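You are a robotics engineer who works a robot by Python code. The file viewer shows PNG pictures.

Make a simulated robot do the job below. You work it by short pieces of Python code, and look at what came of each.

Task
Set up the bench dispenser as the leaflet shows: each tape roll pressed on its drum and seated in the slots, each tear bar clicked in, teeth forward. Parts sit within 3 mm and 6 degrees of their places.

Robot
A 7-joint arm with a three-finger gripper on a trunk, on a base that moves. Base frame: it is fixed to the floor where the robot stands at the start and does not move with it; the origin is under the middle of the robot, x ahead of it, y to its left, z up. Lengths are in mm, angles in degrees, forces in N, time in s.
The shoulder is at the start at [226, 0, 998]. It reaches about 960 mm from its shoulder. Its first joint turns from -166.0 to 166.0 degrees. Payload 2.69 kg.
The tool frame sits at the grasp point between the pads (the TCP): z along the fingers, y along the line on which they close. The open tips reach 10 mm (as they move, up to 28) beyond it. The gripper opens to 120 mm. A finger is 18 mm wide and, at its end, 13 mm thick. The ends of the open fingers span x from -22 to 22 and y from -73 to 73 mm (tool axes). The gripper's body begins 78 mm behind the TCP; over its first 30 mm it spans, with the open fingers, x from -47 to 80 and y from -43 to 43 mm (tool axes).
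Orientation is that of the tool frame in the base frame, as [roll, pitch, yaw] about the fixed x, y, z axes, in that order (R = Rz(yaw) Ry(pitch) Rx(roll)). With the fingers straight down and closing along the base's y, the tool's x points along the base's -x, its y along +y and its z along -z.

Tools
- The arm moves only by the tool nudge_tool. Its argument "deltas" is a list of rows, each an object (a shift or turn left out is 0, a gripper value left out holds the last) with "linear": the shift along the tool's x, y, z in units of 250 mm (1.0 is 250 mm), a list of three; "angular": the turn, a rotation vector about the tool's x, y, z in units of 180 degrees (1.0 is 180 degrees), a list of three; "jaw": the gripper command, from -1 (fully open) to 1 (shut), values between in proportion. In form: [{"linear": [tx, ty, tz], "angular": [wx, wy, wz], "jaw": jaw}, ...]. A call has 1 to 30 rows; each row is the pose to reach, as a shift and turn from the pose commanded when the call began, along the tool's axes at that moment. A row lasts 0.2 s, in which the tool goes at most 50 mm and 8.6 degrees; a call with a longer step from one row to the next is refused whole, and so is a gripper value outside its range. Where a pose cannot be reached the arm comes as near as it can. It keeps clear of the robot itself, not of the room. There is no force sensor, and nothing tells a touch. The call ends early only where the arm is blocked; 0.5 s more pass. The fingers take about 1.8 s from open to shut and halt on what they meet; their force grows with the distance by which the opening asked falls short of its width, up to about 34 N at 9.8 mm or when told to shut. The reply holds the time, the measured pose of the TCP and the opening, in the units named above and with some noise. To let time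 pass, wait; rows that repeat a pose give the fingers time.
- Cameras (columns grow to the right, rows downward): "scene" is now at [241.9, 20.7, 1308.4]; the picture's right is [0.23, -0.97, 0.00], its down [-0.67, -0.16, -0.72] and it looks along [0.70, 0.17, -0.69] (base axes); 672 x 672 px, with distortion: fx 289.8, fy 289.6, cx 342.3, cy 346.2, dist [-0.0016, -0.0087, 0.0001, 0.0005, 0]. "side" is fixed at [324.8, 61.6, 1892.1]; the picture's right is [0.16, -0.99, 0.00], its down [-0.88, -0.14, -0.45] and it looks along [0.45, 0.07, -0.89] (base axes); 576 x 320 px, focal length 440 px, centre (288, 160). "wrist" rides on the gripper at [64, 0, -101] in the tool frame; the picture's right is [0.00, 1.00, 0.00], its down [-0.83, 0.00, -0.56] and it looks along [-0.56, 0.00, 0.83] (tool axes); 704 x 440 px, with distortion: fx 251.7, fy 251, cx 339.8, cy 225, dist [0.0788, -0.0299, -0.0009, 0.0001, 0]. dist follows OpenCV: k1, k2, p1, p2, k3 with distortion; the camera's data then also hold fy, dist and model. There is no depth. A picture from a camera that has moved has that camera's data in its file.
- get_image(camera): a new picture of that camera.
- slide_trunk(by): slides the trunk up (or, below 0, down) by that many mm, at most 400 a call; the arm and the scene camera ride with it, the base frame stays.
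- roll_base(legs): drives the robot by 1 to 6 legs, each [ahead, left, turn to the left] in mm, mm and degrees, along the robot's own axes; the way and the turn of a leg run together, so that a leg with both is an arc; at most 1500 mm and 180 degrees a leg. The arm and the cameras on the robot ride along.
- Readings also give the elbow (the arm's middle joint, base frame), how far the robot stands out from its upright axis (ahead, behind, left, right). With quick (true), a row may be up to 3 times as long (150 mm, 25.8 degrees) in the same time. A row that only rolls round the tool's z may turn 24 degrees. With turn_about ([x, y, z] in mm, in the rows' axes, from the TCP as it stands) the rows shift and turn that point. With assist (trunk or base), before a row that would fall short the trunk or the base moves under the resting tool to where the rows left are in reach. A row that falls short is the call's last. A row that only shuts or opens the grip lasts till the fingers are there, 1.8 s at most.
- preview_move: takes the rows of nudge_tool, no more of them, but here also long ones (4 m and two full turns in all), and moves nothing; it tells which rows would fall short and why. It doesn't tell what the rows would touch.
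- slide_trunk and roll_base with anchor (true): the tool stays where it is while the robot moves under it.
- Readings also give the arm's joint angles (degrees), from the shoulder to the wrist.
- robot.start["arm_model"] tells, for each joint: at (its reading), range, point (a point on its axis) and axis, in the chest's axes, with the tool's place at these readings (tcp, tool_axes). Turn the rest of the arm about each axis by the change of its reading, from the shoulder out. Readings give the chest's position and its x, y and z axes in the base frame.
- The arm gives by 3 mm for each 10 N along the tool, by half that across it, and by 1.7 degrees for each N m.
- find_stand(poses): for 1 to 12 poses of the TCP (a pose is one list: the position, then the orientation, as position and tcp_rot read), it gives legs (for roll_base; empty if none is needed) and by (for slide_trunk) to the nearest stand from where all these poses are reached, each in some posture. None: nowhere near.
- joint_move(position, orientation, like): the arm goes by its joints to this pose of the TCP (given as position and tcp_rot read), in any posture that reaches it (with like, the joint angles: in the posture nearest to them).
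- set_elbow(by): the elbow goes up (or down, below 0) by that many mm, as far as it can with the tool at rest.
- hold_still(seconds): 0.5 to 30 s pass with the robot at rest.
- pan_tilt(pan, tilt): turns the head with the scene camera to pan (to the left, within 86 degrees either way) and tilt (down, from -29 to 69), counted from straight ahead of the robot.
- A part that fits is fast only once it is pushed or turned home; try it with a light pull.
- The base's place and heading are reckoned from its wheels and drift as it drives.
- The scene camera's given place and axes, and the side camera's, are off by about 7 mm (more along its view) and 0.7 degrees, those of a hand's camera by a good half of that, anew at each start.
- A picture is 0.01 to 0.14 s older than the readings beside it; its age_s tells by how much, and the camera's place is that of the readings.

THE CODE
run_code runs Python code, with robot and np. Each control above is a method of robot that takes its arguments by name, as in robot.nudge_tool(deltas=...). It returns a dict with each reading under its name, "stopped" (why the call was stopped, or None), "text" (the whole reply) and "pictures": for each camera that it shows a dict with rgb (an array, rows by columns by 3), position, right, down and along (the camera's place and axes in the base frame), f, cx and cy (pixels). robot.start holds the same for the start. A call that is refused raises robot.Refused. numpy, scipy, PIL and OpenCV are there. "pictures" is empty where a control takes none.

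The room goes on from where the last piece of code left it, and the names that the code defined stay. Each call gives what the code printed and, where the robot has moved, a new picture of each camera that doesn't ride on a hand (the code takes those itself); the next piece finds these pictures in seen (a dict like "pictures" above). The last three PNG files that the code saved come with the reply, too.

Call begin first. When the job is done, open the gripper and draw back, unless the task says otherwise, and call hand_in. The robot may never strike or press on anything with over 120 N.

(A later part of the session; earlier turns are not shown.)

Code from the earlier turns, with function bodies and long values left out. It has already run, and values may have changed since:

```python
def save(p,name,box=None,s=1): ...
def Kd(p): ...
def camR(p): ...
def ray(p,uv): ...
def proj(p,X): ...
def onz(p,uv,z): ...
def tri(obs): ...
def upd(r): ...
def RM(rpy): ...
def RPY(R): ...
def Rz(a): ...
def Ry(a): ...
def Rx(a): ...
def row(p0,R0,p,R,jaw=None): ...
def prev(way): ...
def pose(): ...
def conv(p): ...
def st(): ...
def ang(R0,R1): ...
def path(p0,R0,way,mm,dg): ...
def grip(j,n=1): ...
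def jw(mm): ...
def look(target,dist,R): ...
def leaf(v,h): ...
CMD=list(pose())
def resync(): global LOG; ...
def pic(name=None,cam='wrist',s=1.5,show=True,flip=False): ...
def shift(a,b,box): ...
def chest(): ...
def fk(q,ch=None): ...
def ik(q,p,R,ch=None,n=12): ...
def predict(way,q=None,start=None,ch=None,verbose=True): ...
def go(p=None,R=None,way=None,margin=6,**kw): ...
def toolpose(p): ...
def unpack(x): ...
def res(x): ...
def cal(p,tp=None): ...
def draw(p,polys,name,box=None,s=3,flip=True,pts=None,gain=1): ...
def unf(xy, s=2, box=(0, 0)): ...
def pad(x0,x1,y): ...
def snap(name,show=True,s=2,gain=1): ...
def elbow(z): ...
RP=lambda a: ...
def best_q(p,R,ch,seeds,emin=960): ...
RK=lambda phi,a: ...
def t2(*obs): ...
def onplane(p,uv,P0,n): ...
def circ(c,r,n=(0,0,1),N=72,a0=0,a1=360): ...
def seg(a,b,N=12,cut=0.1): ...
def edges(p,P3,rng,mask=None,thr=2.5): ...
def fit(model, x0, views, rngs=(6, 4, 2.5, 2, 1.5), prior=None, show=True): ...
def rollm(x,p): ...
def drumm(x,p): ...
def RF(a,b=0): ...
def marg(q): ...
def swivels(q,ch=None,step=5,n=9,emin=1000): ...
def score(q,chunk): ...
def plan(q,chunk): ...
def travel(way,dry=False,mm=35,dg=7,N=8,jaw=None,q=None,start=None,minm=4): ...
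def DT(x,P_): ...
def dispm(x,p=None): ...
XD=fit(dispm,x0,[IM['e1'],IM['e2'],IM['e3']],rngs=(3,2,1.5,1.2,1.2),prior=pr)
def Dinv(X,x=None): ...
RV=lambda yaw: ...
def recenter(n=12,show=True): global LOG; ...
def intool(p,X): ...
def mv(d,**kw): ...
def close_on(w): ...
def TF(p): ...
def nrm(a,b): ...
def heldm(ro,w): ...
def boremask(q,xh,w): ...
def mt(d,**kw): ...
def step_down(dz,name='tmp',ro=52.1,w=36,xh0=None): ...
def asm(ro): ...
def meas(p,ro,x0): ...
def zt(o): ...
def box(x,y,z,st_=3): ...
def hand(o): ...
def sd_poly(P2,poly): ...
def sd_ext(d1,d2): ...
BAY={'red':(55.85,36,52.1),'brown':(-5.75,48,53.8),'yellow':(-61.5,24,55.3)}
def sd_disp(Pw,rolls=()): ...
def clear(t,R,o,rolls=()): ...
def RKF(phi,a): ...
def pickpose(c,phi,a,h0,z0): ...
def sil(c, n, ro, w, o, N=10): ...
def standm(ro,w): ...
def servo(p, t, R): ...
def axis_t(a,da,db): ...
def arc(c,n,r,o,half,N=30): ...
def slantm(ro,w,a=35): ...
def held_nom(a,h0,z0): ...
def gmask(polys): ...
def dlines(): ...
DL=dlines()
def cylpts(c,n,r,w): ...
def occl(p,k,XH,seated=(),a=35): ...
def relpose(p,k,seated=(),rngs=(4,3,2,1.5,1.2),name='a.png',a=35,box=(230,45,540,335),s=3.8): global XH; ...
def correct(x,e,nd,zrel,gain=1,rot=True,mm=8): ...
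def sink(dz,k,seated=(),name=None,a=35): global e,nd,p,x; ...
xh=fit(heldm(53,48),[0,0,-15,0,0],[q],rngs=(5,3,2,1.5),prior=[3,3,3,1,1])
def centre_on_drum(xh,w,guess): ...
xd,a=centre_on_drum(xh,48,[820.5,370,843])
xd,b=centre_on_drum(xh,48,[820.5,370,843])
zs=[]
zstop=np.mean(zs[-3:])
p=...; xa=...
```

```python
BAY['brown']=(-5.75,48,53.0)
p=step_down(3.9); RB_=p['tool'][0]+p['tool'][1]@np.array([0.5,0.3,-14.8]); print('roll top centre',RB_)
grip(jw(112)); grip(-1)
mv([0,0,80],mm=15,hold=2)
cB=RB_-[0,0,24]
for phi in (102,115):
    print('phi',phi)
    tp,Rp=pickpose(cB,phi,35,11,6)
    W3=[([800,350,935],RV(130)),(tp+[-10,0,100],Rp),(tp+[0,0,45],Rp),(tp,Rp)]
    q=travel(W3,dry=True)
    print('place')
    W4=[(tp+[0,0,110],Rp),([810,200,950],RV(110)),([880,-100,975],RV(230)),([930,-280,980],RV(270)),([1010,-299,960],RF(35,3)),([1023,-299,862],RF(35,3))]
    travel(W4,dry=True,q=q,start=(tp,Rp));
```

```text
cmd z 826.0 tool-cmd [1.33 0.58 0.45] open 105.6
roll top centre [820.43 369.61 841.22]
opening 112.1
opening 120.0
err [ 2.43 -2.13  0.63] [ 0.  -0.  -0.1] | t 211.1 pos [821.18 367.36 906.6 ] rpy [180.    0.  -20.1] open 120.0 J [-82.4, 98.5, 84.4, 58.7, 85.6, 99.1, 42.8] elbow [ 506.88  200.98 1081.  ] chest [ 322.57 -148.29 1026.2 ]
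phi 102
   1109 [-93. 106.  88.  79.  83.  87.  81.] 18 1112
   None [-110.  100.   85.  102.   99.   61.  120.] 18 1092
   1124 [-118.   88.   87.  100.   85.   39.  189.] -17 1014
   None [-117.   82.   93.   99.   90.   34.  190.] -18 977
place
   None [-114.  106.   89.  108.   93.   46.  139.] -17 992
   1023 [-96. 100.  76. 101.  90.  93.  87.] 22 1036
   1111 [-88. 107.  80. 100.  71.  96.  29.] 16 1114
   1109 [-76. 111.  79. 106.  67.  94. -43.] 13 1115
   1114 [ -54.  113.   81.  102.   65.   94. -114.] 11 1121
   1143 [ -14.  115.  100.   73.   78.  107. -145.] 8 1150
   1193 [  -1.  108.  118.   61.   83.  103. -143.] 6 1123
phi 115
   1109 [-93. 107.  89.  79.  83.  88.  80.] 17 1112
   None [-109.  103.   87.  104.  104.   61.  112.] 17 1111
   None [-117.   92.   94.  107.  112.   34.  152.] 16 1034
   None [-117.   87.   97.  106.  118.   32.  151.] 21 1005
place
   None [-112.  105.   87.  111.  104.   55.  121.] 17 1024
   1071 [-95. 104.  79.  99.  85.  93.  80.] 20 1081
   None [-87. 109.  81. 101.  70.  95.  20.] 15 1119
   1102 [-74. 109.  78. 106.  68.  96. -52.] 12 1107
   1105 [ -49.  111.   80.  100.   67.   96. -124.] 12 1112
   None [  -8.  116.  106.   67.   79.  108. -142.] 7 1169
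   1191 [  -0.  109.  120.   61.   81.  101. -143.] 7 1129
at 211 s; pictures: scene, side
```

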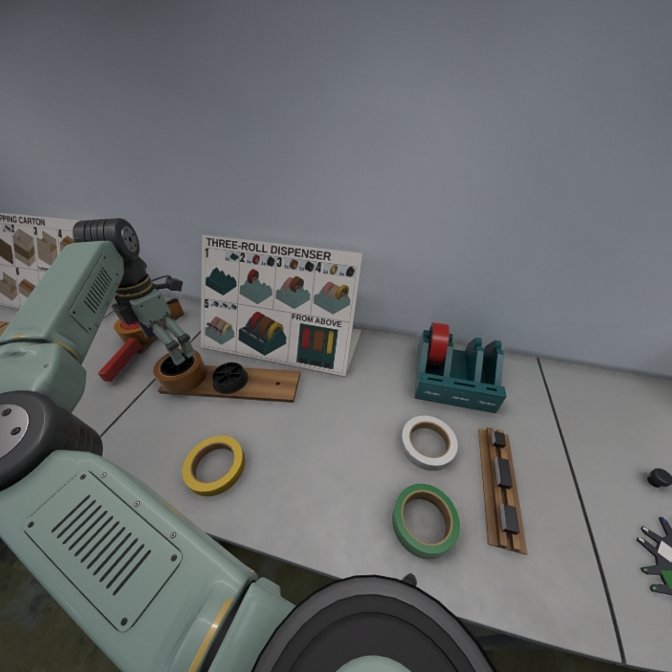

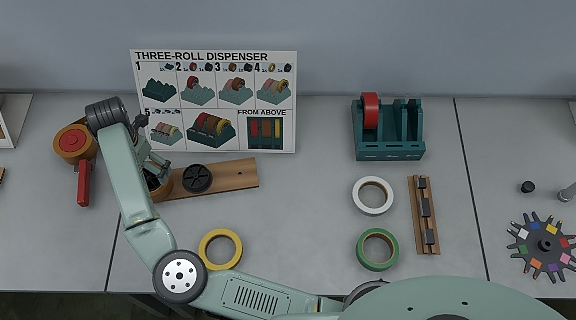

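```python
phi=118
tp,Rp=pickpose(cB,phi,35,11,6)
travel([([800,350,935],RV(130)),(tp+[-10,0,100],Rp),(tp+[0,0,45],Rp)]); p=snap('n1',show=False)
xs=fit(standm(53,48),RB_,[p],rngs=(6,4,3,2,1.5),prior=[3,3,3])
tp,Rp=pickpose(xs-[0,0,24],phi,35,11,6); c,_=servo(p,tp,Rp); print(tp,c)
draw(p,standm(53,48)(xs,p),'a.png',None,2,gain=1.5);
```

```text
err [ 0.98 -0.75  1.28] [ 0.05 -0.09  0.2 ] | t 218.6 pos [816.11 366.04 874.5 ] rpy [-180.    55.1 -151.8] open 120.0 J [-116.4, 92.5, 94.3, 108.2, 117.7, 35.3, 144.0] elbow [ 297.49  190.   1042.1 ] chest [ 322.36 -148.35 1026.  ]
fit [821.53 369.1  841.53] n 214 med 0.24
[816.23 366.29 828.53] [815.24 367.37 827.91]
at 219 s; pictures: scene, side, a.png
```

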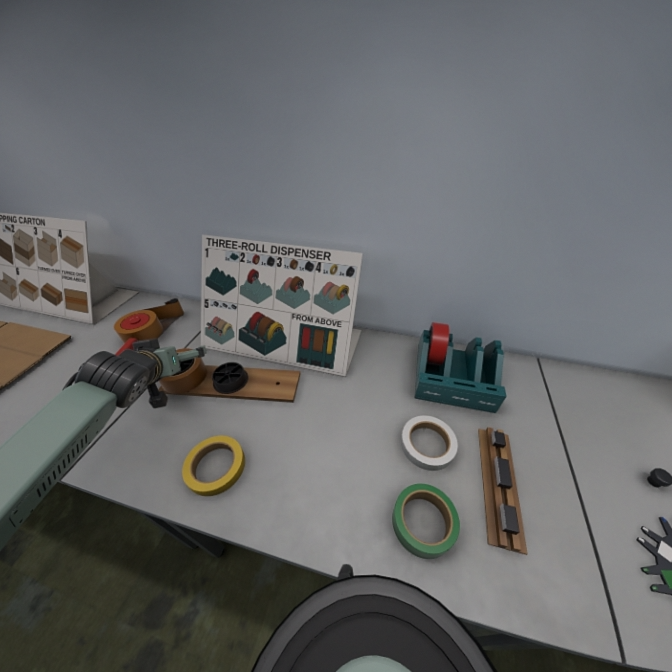

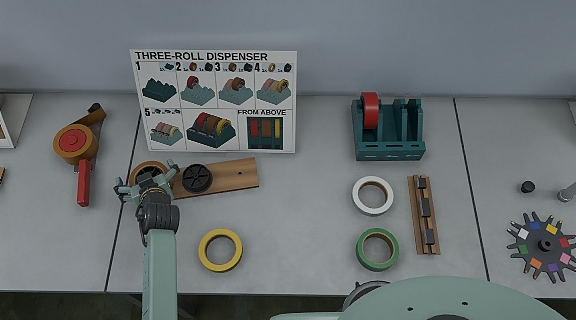

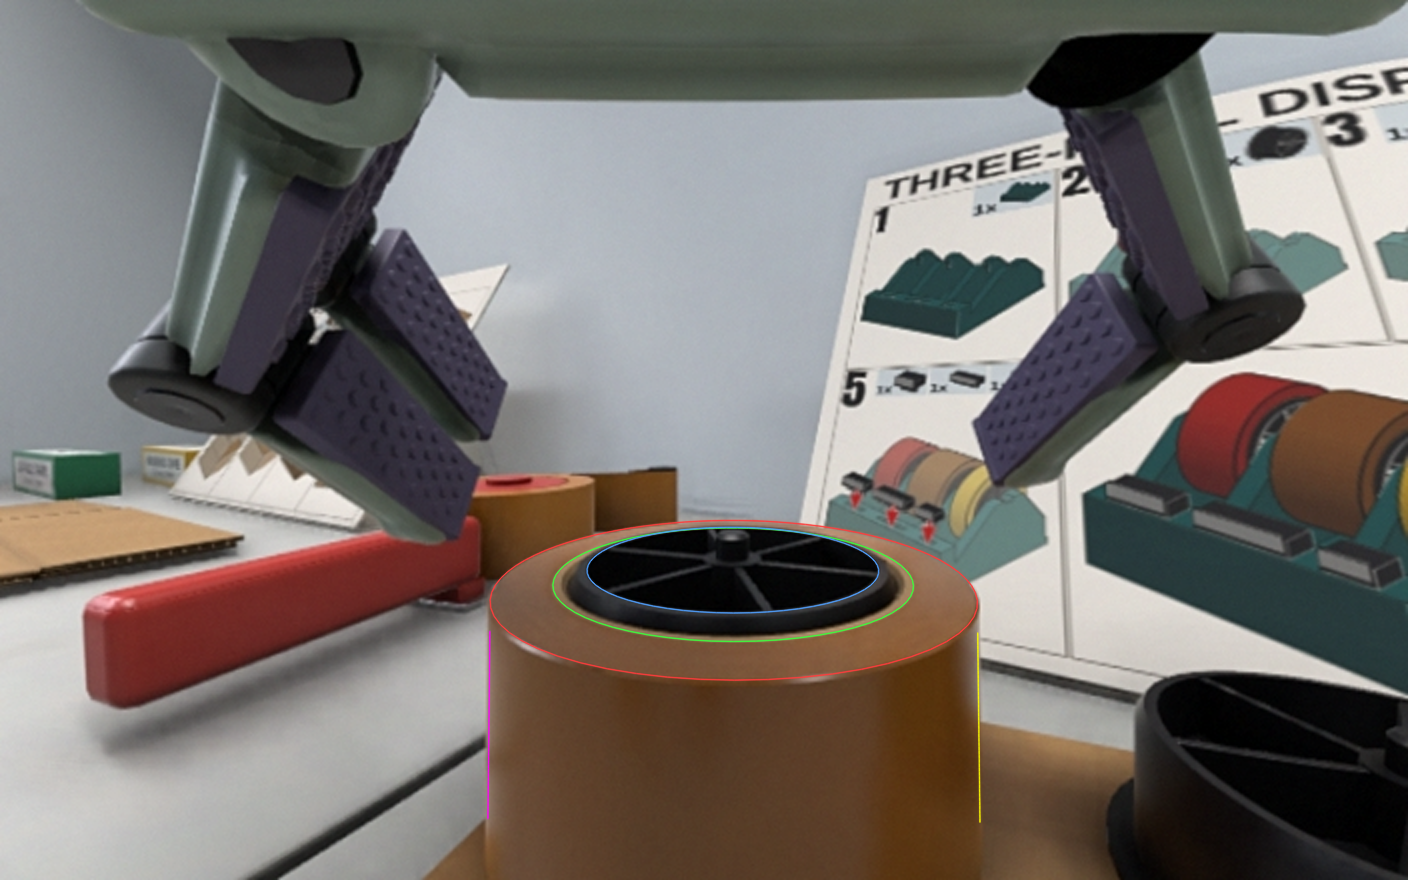

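```python
go(c+[0,0,20],mm=10,hold=2); p=snap('n2',show=False)
xs=fit(standm(53,48),xs,[p],rngs=(4,3,2,1.5),prior=[2,2,2])
tp,Rp=pickpose(xs-[0,0,24],phi,35,11,6); c2,_=servo(p,tp,Rp); print(c2)
go((c+c2)/2,mm=6,hold=2); p=snap('n3',show=False)
a=draw(p,[],None,(150,130,560,400),2.5,gain=1.6)
close_on(106)
mv([0,0,14],mm=3,hold=1); mv([0,0,40],mm=15,hold=2)
p=snap('n4',show=False)
q=TF(p); q['mask']=np.full((440,704),255,np.uint8); print(held_nom(35,11,6))
XH=fit(slantm(53,48),held_nom(35,11,6),[q],rngs=(4,3,2,1.5),prior=[3,3,3,1,1])
b=draw(q,slantm(53,48)(XH,q),None,(150,130,560,400),2.5,gain=1.6)
save(np.vstack([a,b]),'a.png')
```

```text
err [ 1.18 -0.67  0.59] [-0.05 -0.03  0.02] | t 219.7 pos [816.42 366.7  848.5 ] rpy [-179.9   55.  -151.9] open 120.0 J [-116.2, 90.0, 96.3, 107.7, 121.5, 34.3, 143.2] elbow [ 297.89  192.57 1024.6 ] chest [ 322.46 -148.37 1026.  ]
fit [822.19 369.31 842.67] n 194 med 0.51
[815.31 366.91 829.14]
err [ 0.5  -0.03  1.38] [-0.05 -0.03  0.12] | t 221.0 pos [815.77 367.1  829.9 ] rpy [-179.9   55.  -151.8] open 120.0 J [-116.1, 88.0, 97.6, 107.3, 124.1, 33.7, 142.7] elbow [ 294.63  193.09 1008.7 ] chest [ 322.36 -148.35 1026.  ]
opening 105.4
err [ 0.78 -0.18  1.38] [-0.05 -0.03  0.12] | t 225.1 pos [816.05 366.96 843.9 ] rpy [-179.9   55.  -151.8] open 105.4 J [-116.2, 89.6, 96.7, 107.6, 122.1, 34.0, 142.9] elbow [ 295.98  188.82 1020.6 ] chest [ 322.57 -148.29 1026.  ]
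err [ 1.49 -0.8   0.68] [-0.05 -0.03  0.12] | t 226.4 pos [816.76 366.34 883.2 ] rpy [-179.9   55.  -151.8] open 105.4 J [-116.4, 91.8, 93.8, 108.0, 117.6, 35.8, 144.8] elbow [ 297.29  188.11 1042.6 ] chest [ 323.68 -148.36 1035.  ]
[ 5.57 -0.   11.22  0.    0.  ]
fit [ 5.85  0.33 11.62 -0.09 -0.07] n 86 med 0.28
at 226 s; pictures: scene, side, a.png
```

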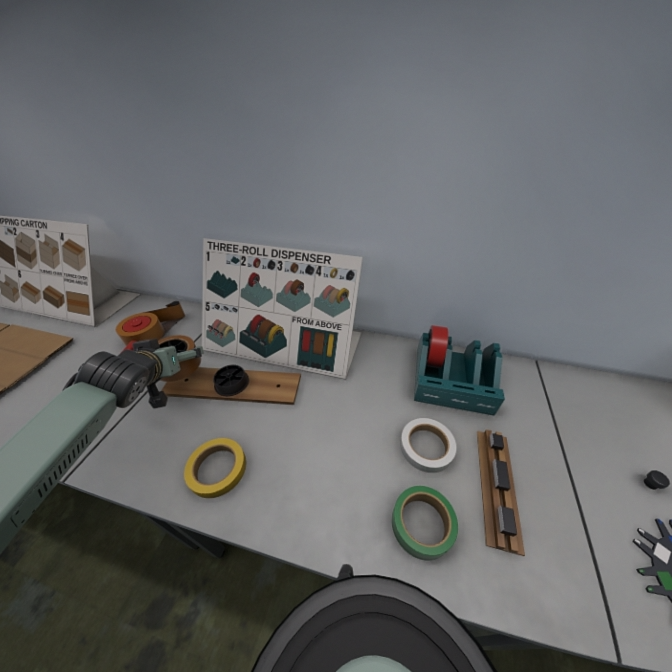

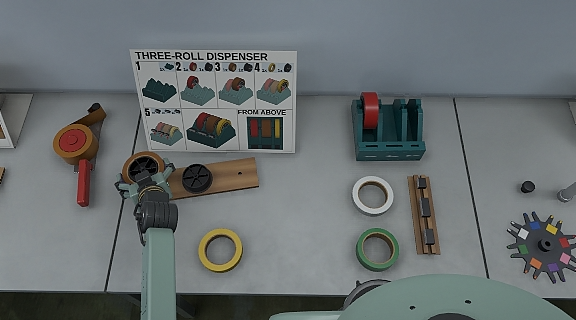

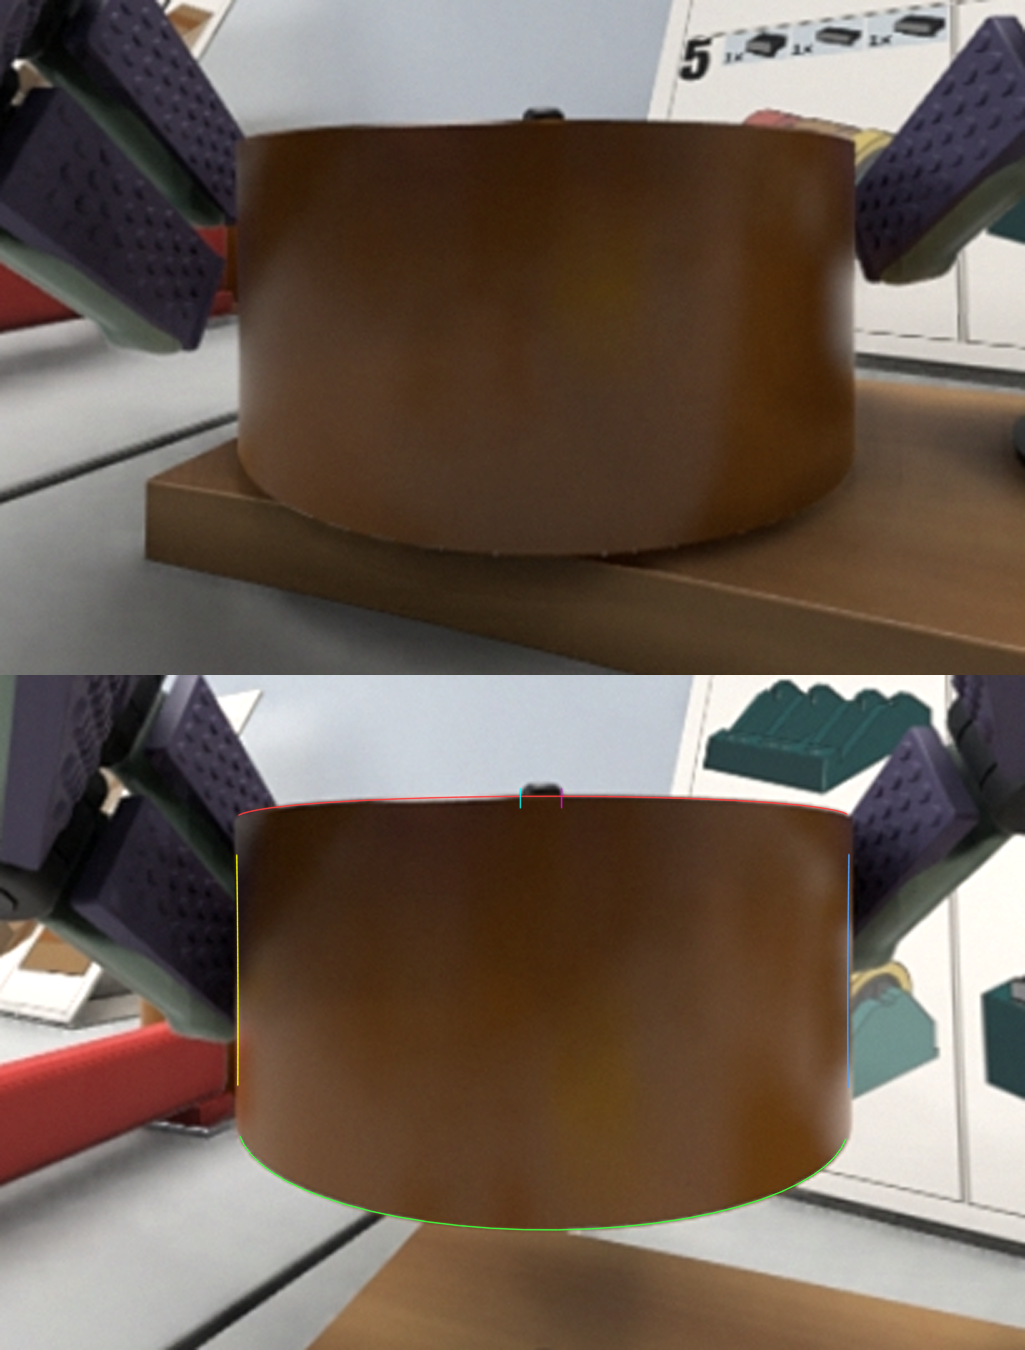

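```python
travel([(CMD[0]+[0,0,55],Rp),([810,200,950],RV(110))],mm=30,dg=6)
r=upd(robot.roll_base(legs=[[0,-100,0]])); st(); resync()
W4=[([880,-100,975],RV(230)),([910,-290,980],RV(270)),([950,-299,960],RF(35,3)),([1012,-299,955],RF(35,3))]
travel(W4,mm=30,dg=6); p=snap('o1',show=False)
x,e,nd=relpose(p,'brown',('red',),rngs=(6,4,3,2,1.5,1.2),box=(200,45,560,400),s=3.2)
```

```text
err [-0.28 -0.21 -0.6 ] [-0.09 -0.03 -0.2 ] | t 232.4 pos [809.72 199.79 949.4 ] rpy [180.   -0.1 -70.2] open 105.4 J [-90.8, 103.3, 80.4, 94.2, 75.9, 98.3, 64.4] elbow [ 453.89  203.3  1126.9 ] chest [ 324.3  -147.65 1036.1 ]
t 233.9 pos [811.3  100.42 950.1 ] rpy [179.9  -0.1 -70.1] open 105.4 J [-90.9, 103.3, 80.4, 94.2, 75.9, 98.3, 64.4] elbow [ 453.79  101.66 1126.5 ] chest [ 324.21 -247.26 1036.  ]
err [-1.58  0.97  1.  ] [ 0.27 -0.27  0.21] | t 246.8 pos [1010.42 -298.03  956.  ] rpy [176.  -35.2  92.5] open 105.4 J [-18.8, 113.9, 104.9, 74.3, 87.7, 108.7, -139.4] elbow [ 750.41 -175.35 1174.1 ] chest [ 323.78 -247.4  1036.  ]
held [ 6.01  0.2  11.72 -0.36  0.11] | disp [1022.3  -283.41  874.63    0.26] 112 | roll rel. seat [-10.87   2.5   94.08] yaw,tilt [-0.03 -0.56]
at 247 s; pictures: scene, side, a.png
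```

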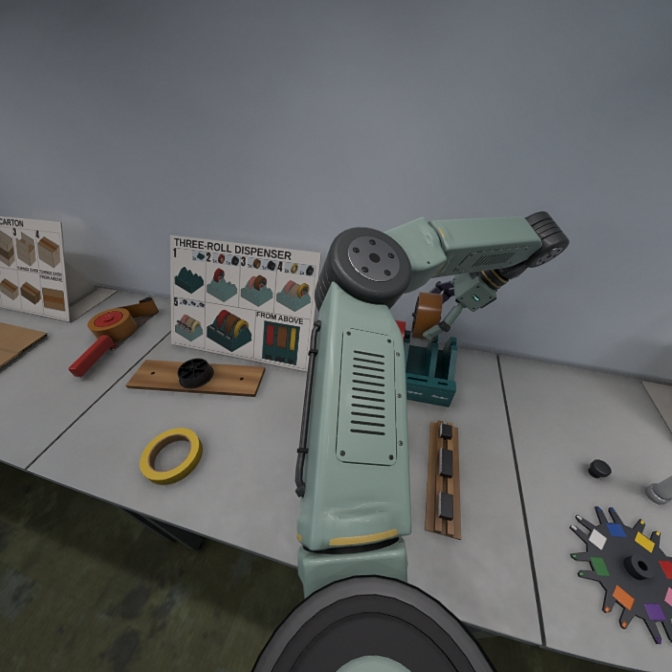

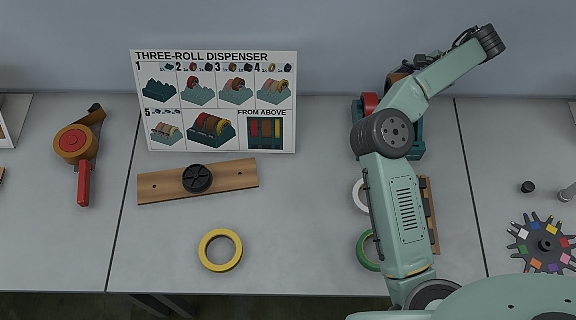

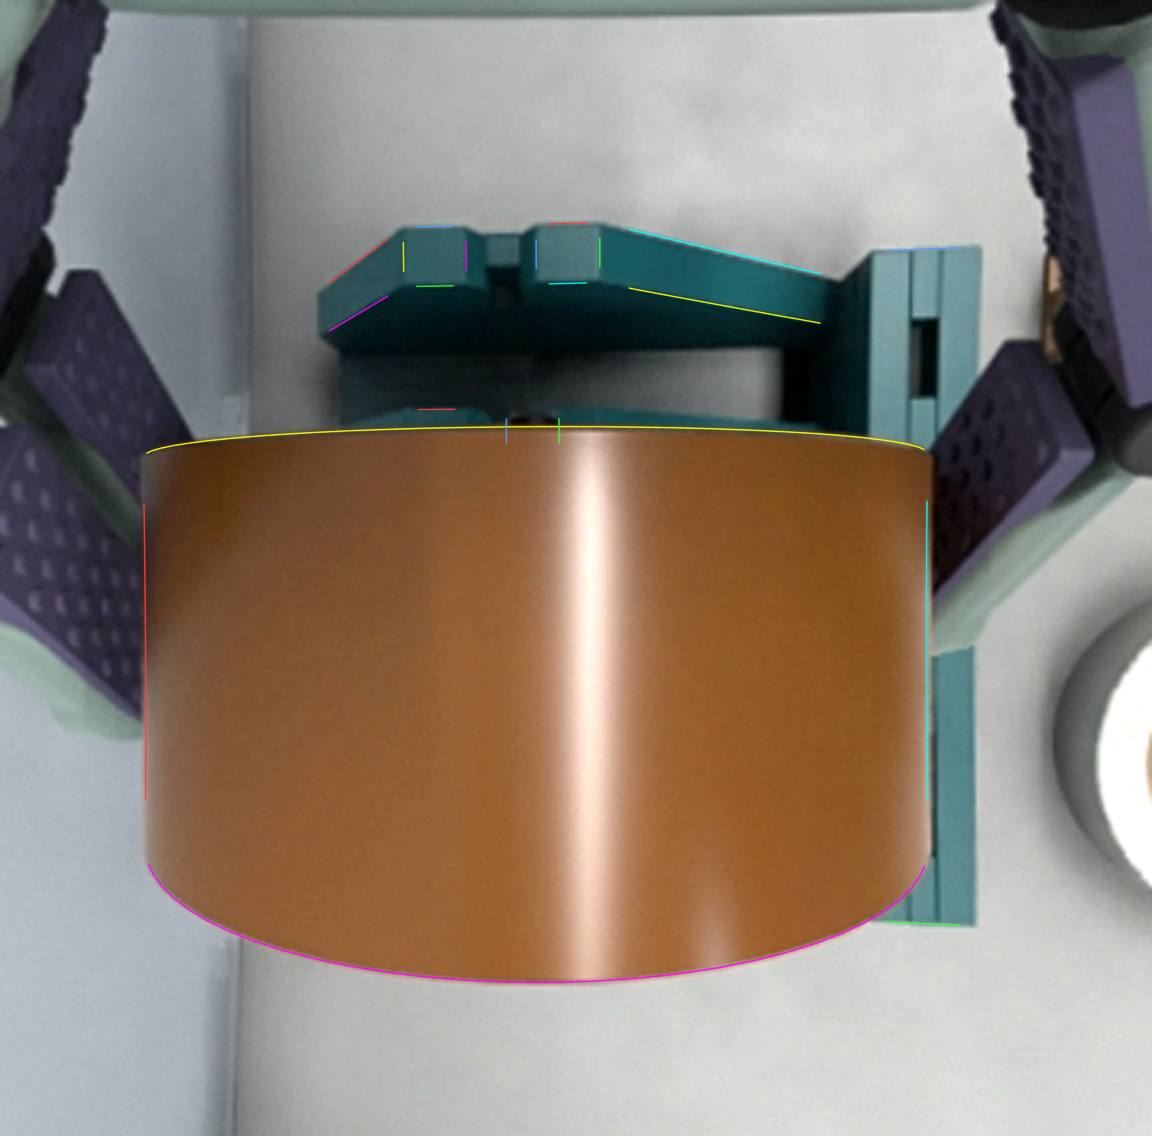

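```python
XH0=np.array([5.85,0.3,11.62,-0.1,0.0])
def relpose(p,k,seated=(),rngs=(4,3,2,1.5,1.2),name='a.png',a=35,box=(200,45,560,400),s=3.2):
    global XH
    y,w,ro=BAY[k]
    q=TF(p); q['mask']=np.full((440,704),255,np.uint8)
    XH=fit(slantm(ro,w,a),XH0,[q],rngs=(3,2,1.5),prior=[1,1,1,0.12,0.2],show=False)
    p['mask']=occl(p,k,XH,seated,a)
    x=fit(lambda x,p:[DT(x,l) for l in DL],XD[:4],[p],rngs=rngs,prior=[2,2,0.7,0.5],show=False)
    t,R=p['tool']; n=R@axis_t(a,XH[3],XH[4]); c=t+R@XH[:3]
    cd=Dinv(c,x); nd=n@Rz(x[3]); pts=fit.pts[0]
    print('held',XH,'| disp',x,len(pts),'| roll rel. seat',cd-[0,y,-19],'yaw,tilt',np.degrees([np.arcsin(nd[0]),np.arcsin(nd[2])]))
    if name:
        draw(p,[DT(x,l) for l in DL if p['mask'][tuple(np.clip(np.round(proj(p,DT(x,l[len(l)//2]))).astype(int),0,[703,439])[::-1])]]+[t+l@R.T for l in slantm(ro,w,a)(XH,q)],name,box,s,gain=1.8)
    return x,cd-[0,y,-19],nd
XD[:3]=[1022.5,-283.2,874.2]
x,e,nd=relpose(p,'brown',('red',),name=None)
correct(x,e,nd,77); p=snap('o2',show=False); x,e,nd=relpose(p,'brown',('red',),name=None)
e[1]+=0.2
correct(x,e,nd,65,mm=4,gain=0.8); p=snap('o3',show=False); x,e,nd=relpose(p,'brown',('red',))
```

```text
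held [ 5.91  0.08 11.44 -0.1   0.28] | disp [1022.3  -283.41  874.6     0.26] 112 | roll rel. seat [-10.99   2.27  94.27] yaw,tilt [ 0.13 -0.3 ]
err [-0.46 -0.38 -0.99] [-0.24 -0.22 -0.11] | t 248.1 pos [1022.51 -301.57  936.8 ] rpy [176.1 -34.4  92. ] open 105.4 J [-17.5, 112.0, 106.0, 72.1, 89.0, 107.1, -138.4] elbow [ 757.23 -180.88 1164.  ] chest [ 323.88 -247.41 1036.  ]
held [ 6.02 -0.19 11.37 -0.1   0.11] | disp [1023.28 -284.11  873.47    0.29] 118 | roll rel. seat [ 0.28 -0.48 76.49] yaw,tilt [-0.49  0.39]
err [ 0.01 -0.42 -0.03] [ 0.04 -0.11 -0.15] | t 249.1 pos [1022.84 -301.42  926.2 ] rpy [176.2 -35.   92.3] open 105.4 J [-17.1, 111.1, 106.8, 72.1, 89.4, 106.9, -139.3] elbow [ 759.01 -181.77 1157.6 ] chest [ 323.78 -247.4  1036.  ]
held [ 6.08 -0.11 11.3  -0.09  0.19] | disp [1023.43 -283.35  874.11    0.29] 147 | roll rel. seat [-0.05 -0.42 65.29] yaw,tilt [ 0.06 -0.19]
at 249 s; pictures: scene, side, a.png
```

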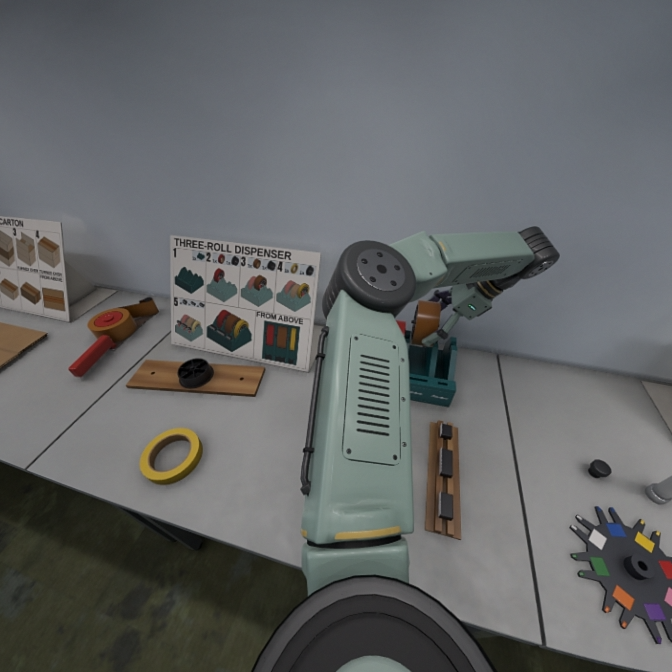

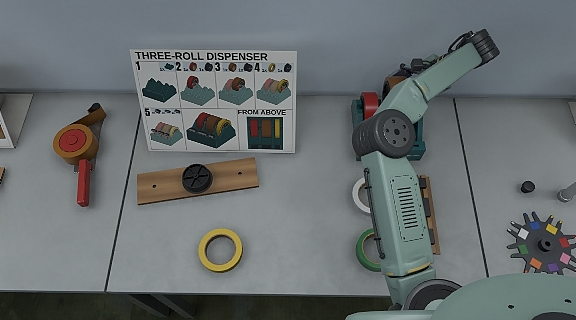

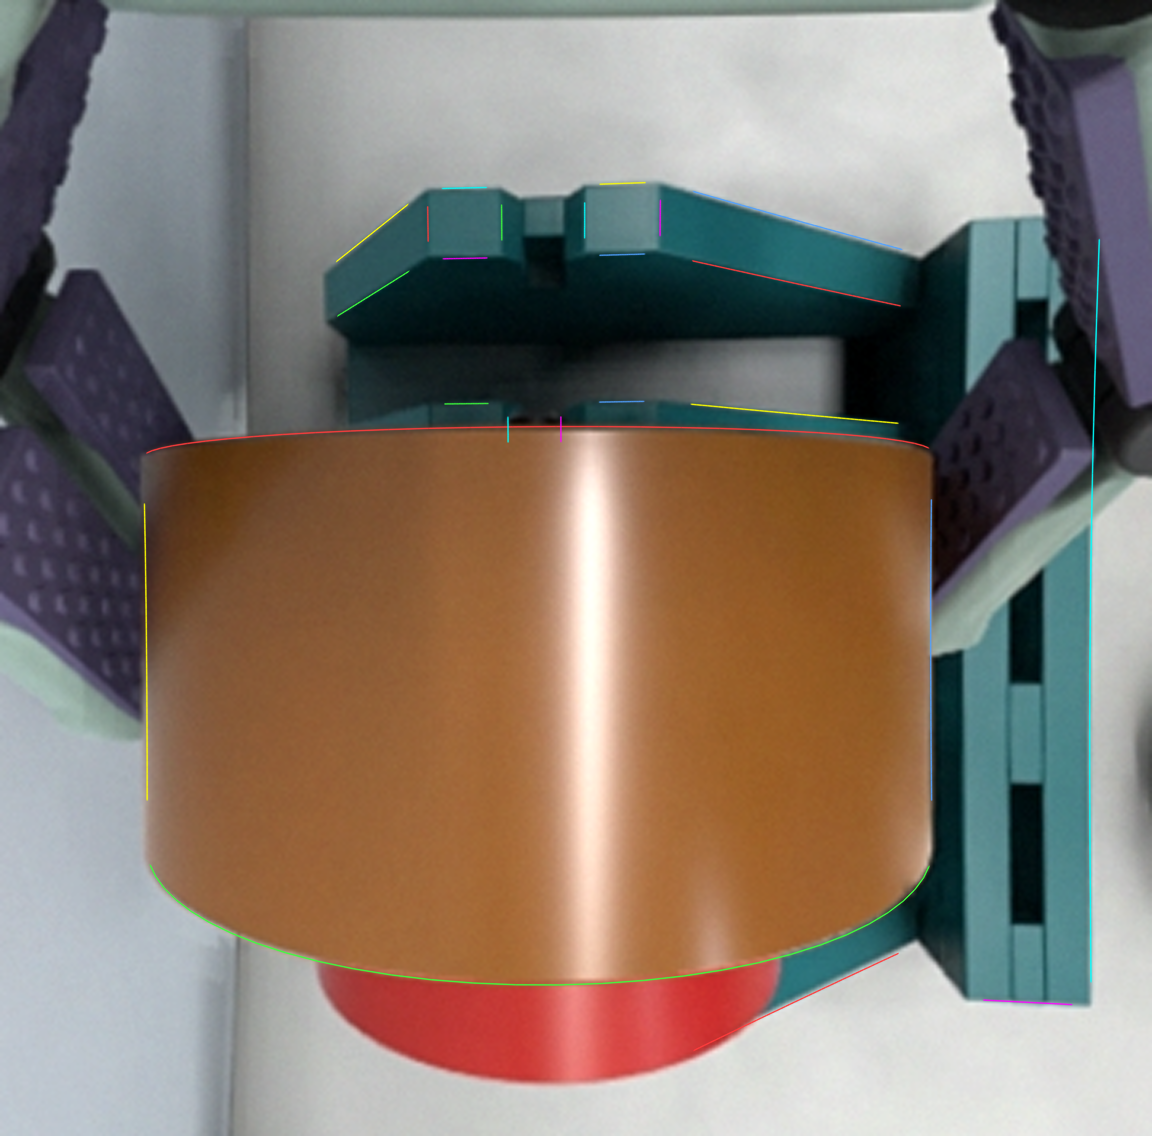

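```python
for zr in (58,51,40,27):
    e2=e.copy(); e2[1]+=0.25 if zr>55 else 0
    correct(x,e2,nd,zr,gain=0.6,rot=False,mm=3); p=snap('o4',show=False); x,e,nd=relpose(p,'brown',('red',))
    if abs(e[2]-zr)>2 or abs(e[1])>1.2: print('deviation'); break
```

```text
err [-0.35 -0.68 -0.94] [ 0.04 -0.11 -0.15] | t 250.2 pos [1022.51 -301.57  918.  ] rpy [176.2 -35.   92.3] open 105.4 J [-17.2, 110.6, 107.1, 72.5, 89.6, 106.4, -139.8] elbow [ 759.85 -182.21 1150.6 ] chest [ 323.78 -247.4  1036.  ]
held [ 6.09 -0.01 11.31 -0.1   0.19] | disp [1023.59 -283.51  873.23    0.22] 145 | roll rel. seat [-0.29 -0.04 57.79] yaw,tilt [ 0.1  -0.13]
err [ 0.06  0.42 -0.05] [ 0.04 -0.11 -0.15] | t 251.5 pos [1023.1  -300.45  912.1 ] rpy [176.2 -35.   92.3] open 105.4 J [-17.2, 110.0, 107.4, 72.6, 90.0, 105.9, -140.1] elbow [ 760.34 -182.29 1150.2 ] chest [ 323.8 -247.3 1036. ]
held [ 6.09 -0.04 11.31 -0.11  0.06] | disp [1022.95 -283.8   875.12    0.25] 153 | roll rel. seat [ 0.39  0.1  50.74] yaw,tilt [-0.07 -0.11]
err [-0.76 -1.07 -0.01] [ 0.04 -0.11 -0.15] | t 252.8 pos [1022.04 -302.    901.4 ] rpy [176.2 -35.   92.3] open 105.4 J [-17.1, 109.2, 107.9, 73.0, 90.3, 105.3, -140.9] elbow [ 760.92 -181.87 1143.8 ] chest [ 323.8 -247.3 1036. ]
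held [ 6.11 -0.03 11.28 -0.1   0.19] | disp [1022.97 -284.37  874.43    0.29] 158 | roll rel. seat [-0.46 -0.6  40.12] yaw,tilt [ 0.06 -0.09]
err [-1.04 -0.82 -1.09] [ 0.04 -0.11 -0.15] | t 254.3 pos [1022.03 -301.39  887.2 ] rpy [176.2 -35.   92.3] open 105.4 J [-17.2, 108.3, 108.4, 73.5, 90.9, 104.5, -141.6] elbow [ 764.24 -180.68 1137.2 ] chest [ 323.78 -247.4  1036.  ]
held [ 6.14 -0.07 11.2  -0.1   0.15] | disp [1022.96 -284.17  874.1     0.37] 159 | roll rel. seat [-0.62 -0.32 27.18] yaw,tilt [-0.09 -0.11]
at 254 s; pictures: scene, side, a.png
```

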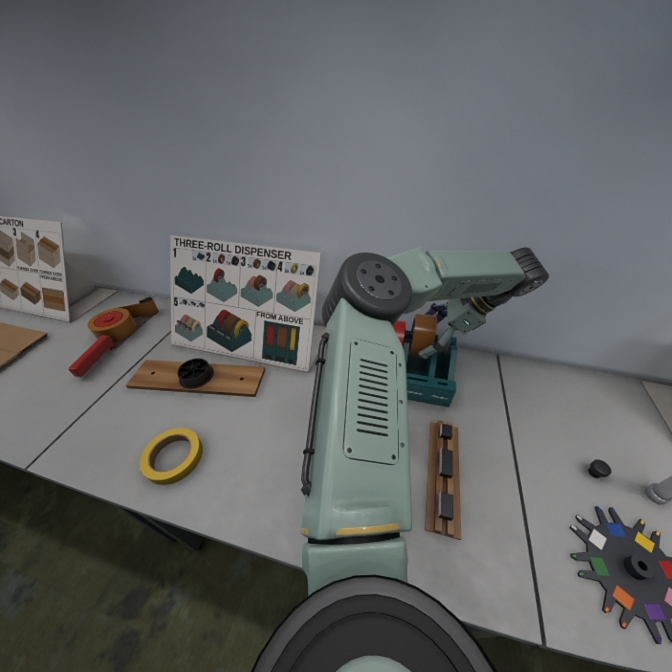

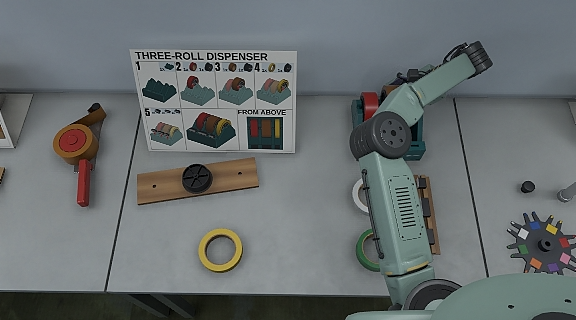

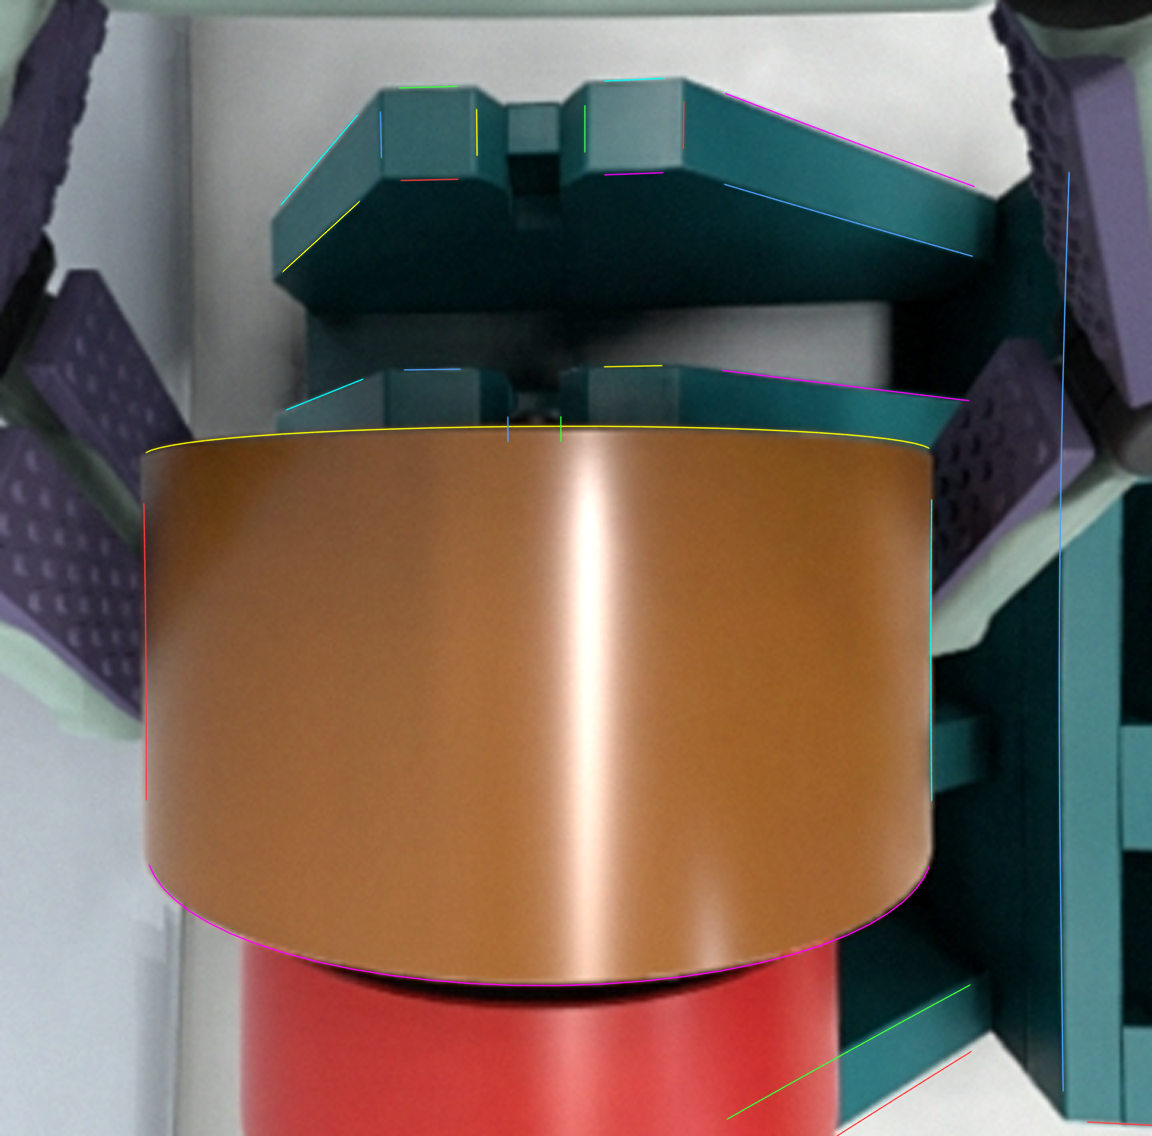

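```python
mv([0.35,0.15,0],quiet=True,log=False,margin=3)
for dz in (9,6,5,4,3,2,1.5,1.5,1.5):
    z0=e[2]; sink(dz,'brown',('red',),name='a.png')
    if (p['tool'][0]-CMD[0])[2]>2.2: print('lag');break
```

```text
cmd z 879.3 tool-cmd [-0.52 -1.73  0.79] held [ 6.13 -0.06 11.19 -0.09  0.2 ] | disp [1023.06 -284.16  875.29    0.4 ] 157 | roll rel. seat [ 0.02 -0.79 18.16] yaw,tilt [-0.07 -0.17]
cmd z 873.3 tool-cmd [0.42 0.46 0.59] held [ 6.12 -0.07 11.21 -0.1   0.21] | disp [1023.69 -282.67  875.16    0.41] 151 | roll rel. seat [ 0.3  -0.09 12.06] yaw,tilt [-0.   -0.13]
cmd z 868.3 tool-cmd [ 0.45 -0.42  0.19] held [ 6.13 -0.06 11.23 -0.09  0.22] | disp [1023.74 -284.03  874.32    0.36] 155 | roll rel. seat [0.31 0.42 7.51] yaw,tilt [ 0.08 -0.2 ]
cmd z 864.3 tool-cmd [ 0.32 -0.33  0.09] held [ 6.12 -0.13 11.25 -0.09  0.24] | disp [1023.72 -283.78  875.09    0.37] 145 | roll rel. seat [0.14 0.25 2.59] yaw,tilt [ 0.04 -0.13]
cmd z 861.3 tool-cmd [ 0.09  0.42 -0.61] held [ 6.12 -0.09 11.25 -0.09  0.17] | disp [1023.74 -283.28  874.29    0.36] 143 | roll rel. seat [-0.07  0.51 -0.31] yaw,tilt [-0.01 -0.09]
cmd z 859.3 tool-cmd [-0.07 -0.35 -0.66] held [ 6.14 -0.13 11.24 -0.1   0.13] | disp [1023.33 -284.09  873.95    0.37] 139 | roll rel. seat [ 0.14  0.56 -2.  ] yaw,tilt [-0.08 -0.11]
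cmd z 857.8 tool-cmd [-0.   -0.34  0.79] held [ 6.13 -0.09 11.22 -0.1   0.14] | disp [1023.39 -284.09  873.97    0.36] 138 | roll rel. seat [ 0.2   0.54 -2.06] yaw,tilt [-0.06 -0.08]
cmd z 856.3 tool-cmd [-0.07 -0.04  2.15] held [ 6.14 -0.09 11.24 -0.09  0.22] | disp [1023.62 -283.77  873.82    0.43] 137 | roll rel. seat [-0.12  0.54 -2.06] yaw,tilt [ 0.02 -0.11]
cmd z 854.8 tool-cmd [-0.05 -0.08  3.65] held [ 6.15 -0.07 11.24 -0.1   0.16] | disp [1023.66 -283.8   873.85    0.42] 134 | roll rel. seat [-0.12  0.53 -2.07] yaw,tilt [-0.02 -0.13]
lag
at 263 s; pictures: scene, side, a.png
```

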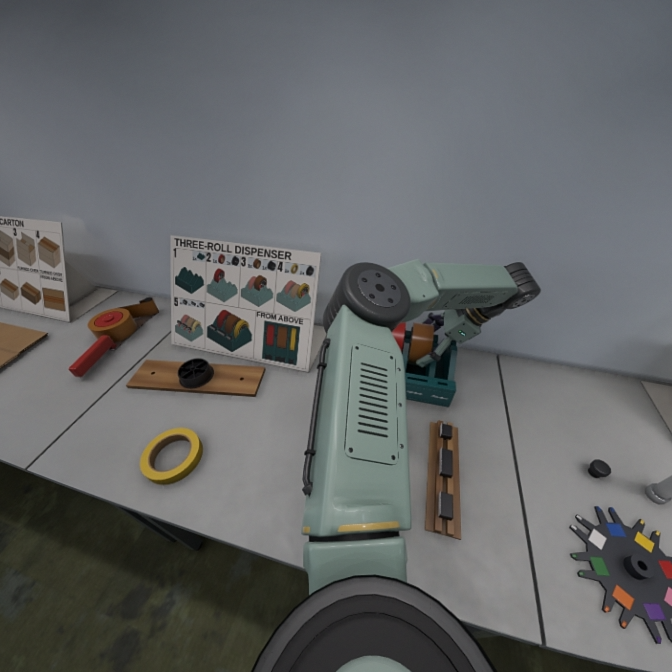

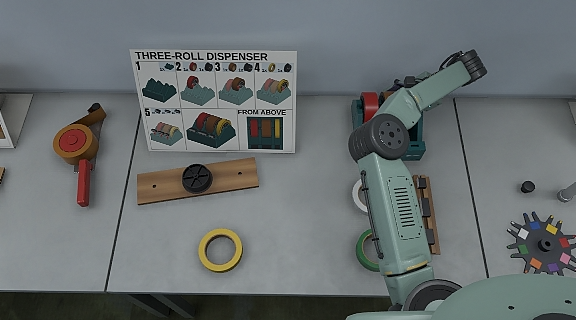

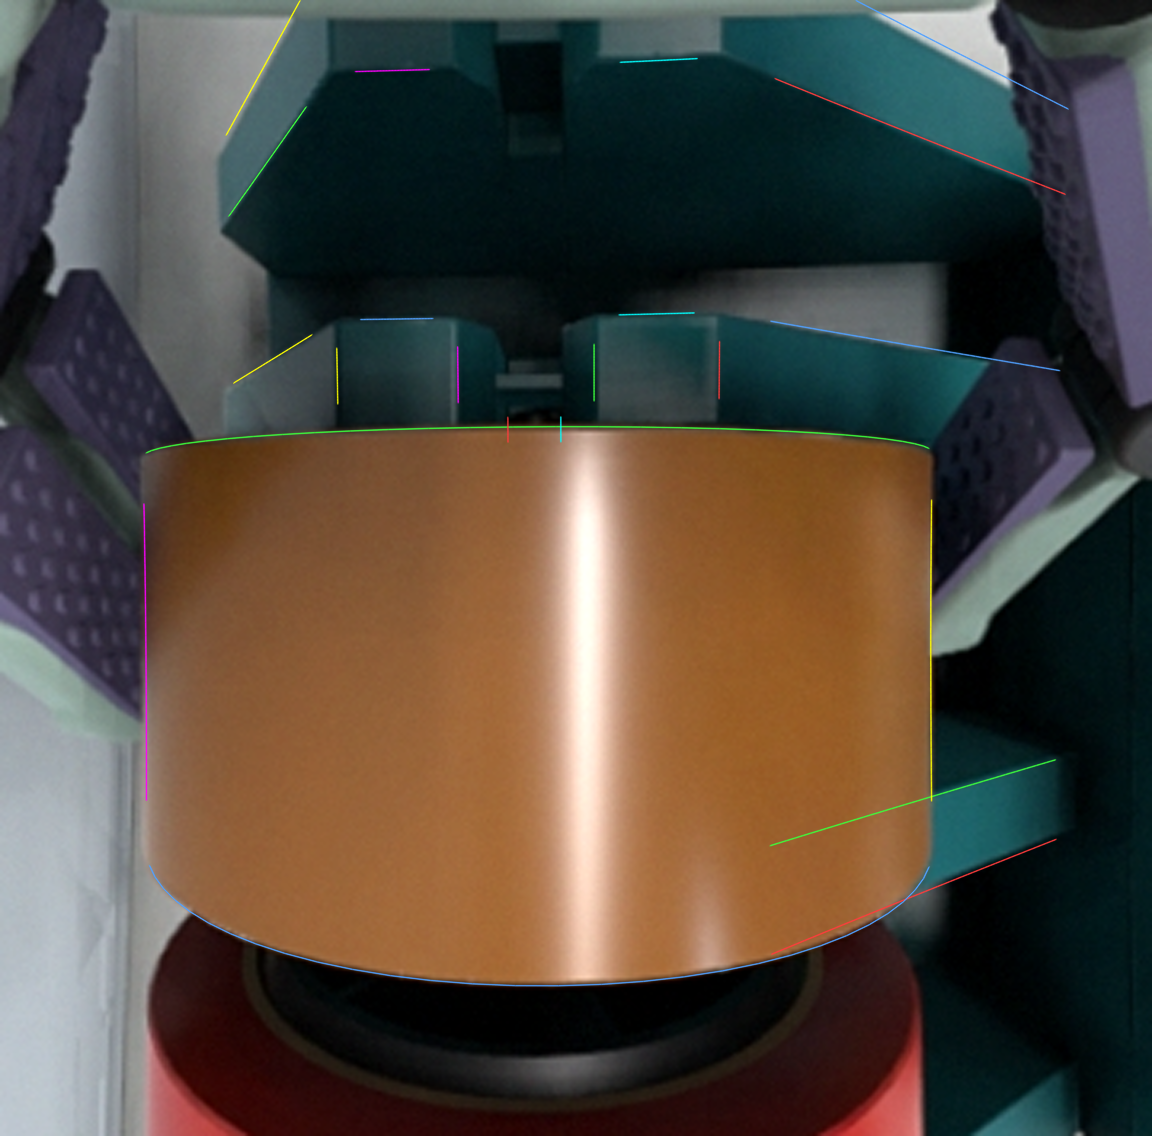

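```python
sink(-3.6,'brown',('red',))
grip(jw(111)); grip(-1)
go(CMD[0]+[0,0,30],mm=8,margin=3); go(CMD[0]+[-5,0,50],mm=20,hold=2,margin=3)
p=snap('o7',gain=1.6)
W=[([985,-299,970],RF(25,0)),([920,-250,975],RV(270)),([780,-20,940],RV(190)),([641,175,870],RV(160))]
travel(W); recenter(3); go([641,175,850],RV(160),hold=2); p=snap('y1',show=False)
xy_=fit(rollm,[640,175,803,55.3,41.2,38],[p],rngs=(6,4,3,2,1.5),prior=[9,9,0.5,1,0.05,0.05])
draw(p,rollm(xy_,0),'a.png',None,2,gain=1.3);
```

```text
cmd z 858.4 tool-cmd [ 0.49 -0.78  0.18] held [ 6.13 -0.05 11.26 -0.09  0.18] | disp [1024.05 -284.31  874.06    0.39] 138 | roll rel. seat [ 0.05  0.34 -2.19] yaw,tilt [-0.02 -0.06]
opening 111.2
opening 119.8
err [-1.13 -0.61  1.11] [ 0.05 -0.19 -0.2 ] | t 265.9 pos [1022.29 -301.03  889.5 ] rpy [176.1 -35.   92.3] open 119.8 J [-17.2, 108.3, 108.4, 73.3, 90.8, 104.4, -141.5] elbow [ 764.68 -179.84 1139.2 ] chest [ 323.59 -247.37 1036.  ]
err [-0.52 -0.83  0.21] [-0.06 -0.12 -0.15] | t 266.9 pos [1017.91 -301.24  938.6 ] rpy [176.2 -34.9  92.3] open 119.8 J [-17.9, 112.3, 106.1, 73.3, 88.4, 107.5, -139.6] elbow [ 753.25 -177.22 1164.6 ] chest [ 323.78 -247.4  1036.  ]
err [-1.99 -2.13 -1.5 ] [-0.06  0.13 -0.1 ] | t 275.6 pos [639.01 172.87 868.5 ] rpy [179.9   0.1 -20.1] open 119.8 J [-117.1, 93.0, 81.9, 108.0, 84.6, 96.8, 28.5] elbow [ 292.47   88.03 1058.5 ] chest [ 323.29 -247.32 1035.4 ]
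recenter [-1.68 -1.82 -1.3  -0.05 -0.08 -0.08] n 3 rms 0.6098536519400988
err [1.39 0.67 0.8 ] [-0.03  0.22 -0.1 ] | t 276.3 pos [642.39 175.67 850.8 ] rpy [179.9   0.2 -20.1] open 119.8 J [-116.8, 91.8, 83.7, 107.8, 86.4, 95.5, 28.6] elbow [ 294.21   86.24 1049.9 ] chest [ 323.18 -247.4  1035.4 ]
fit [640.41 175.48 802.37  55.19  41.19  38.  ] n 222 med 0.16
at 276 s; pictures: scene, side, o7.png, a.png
```

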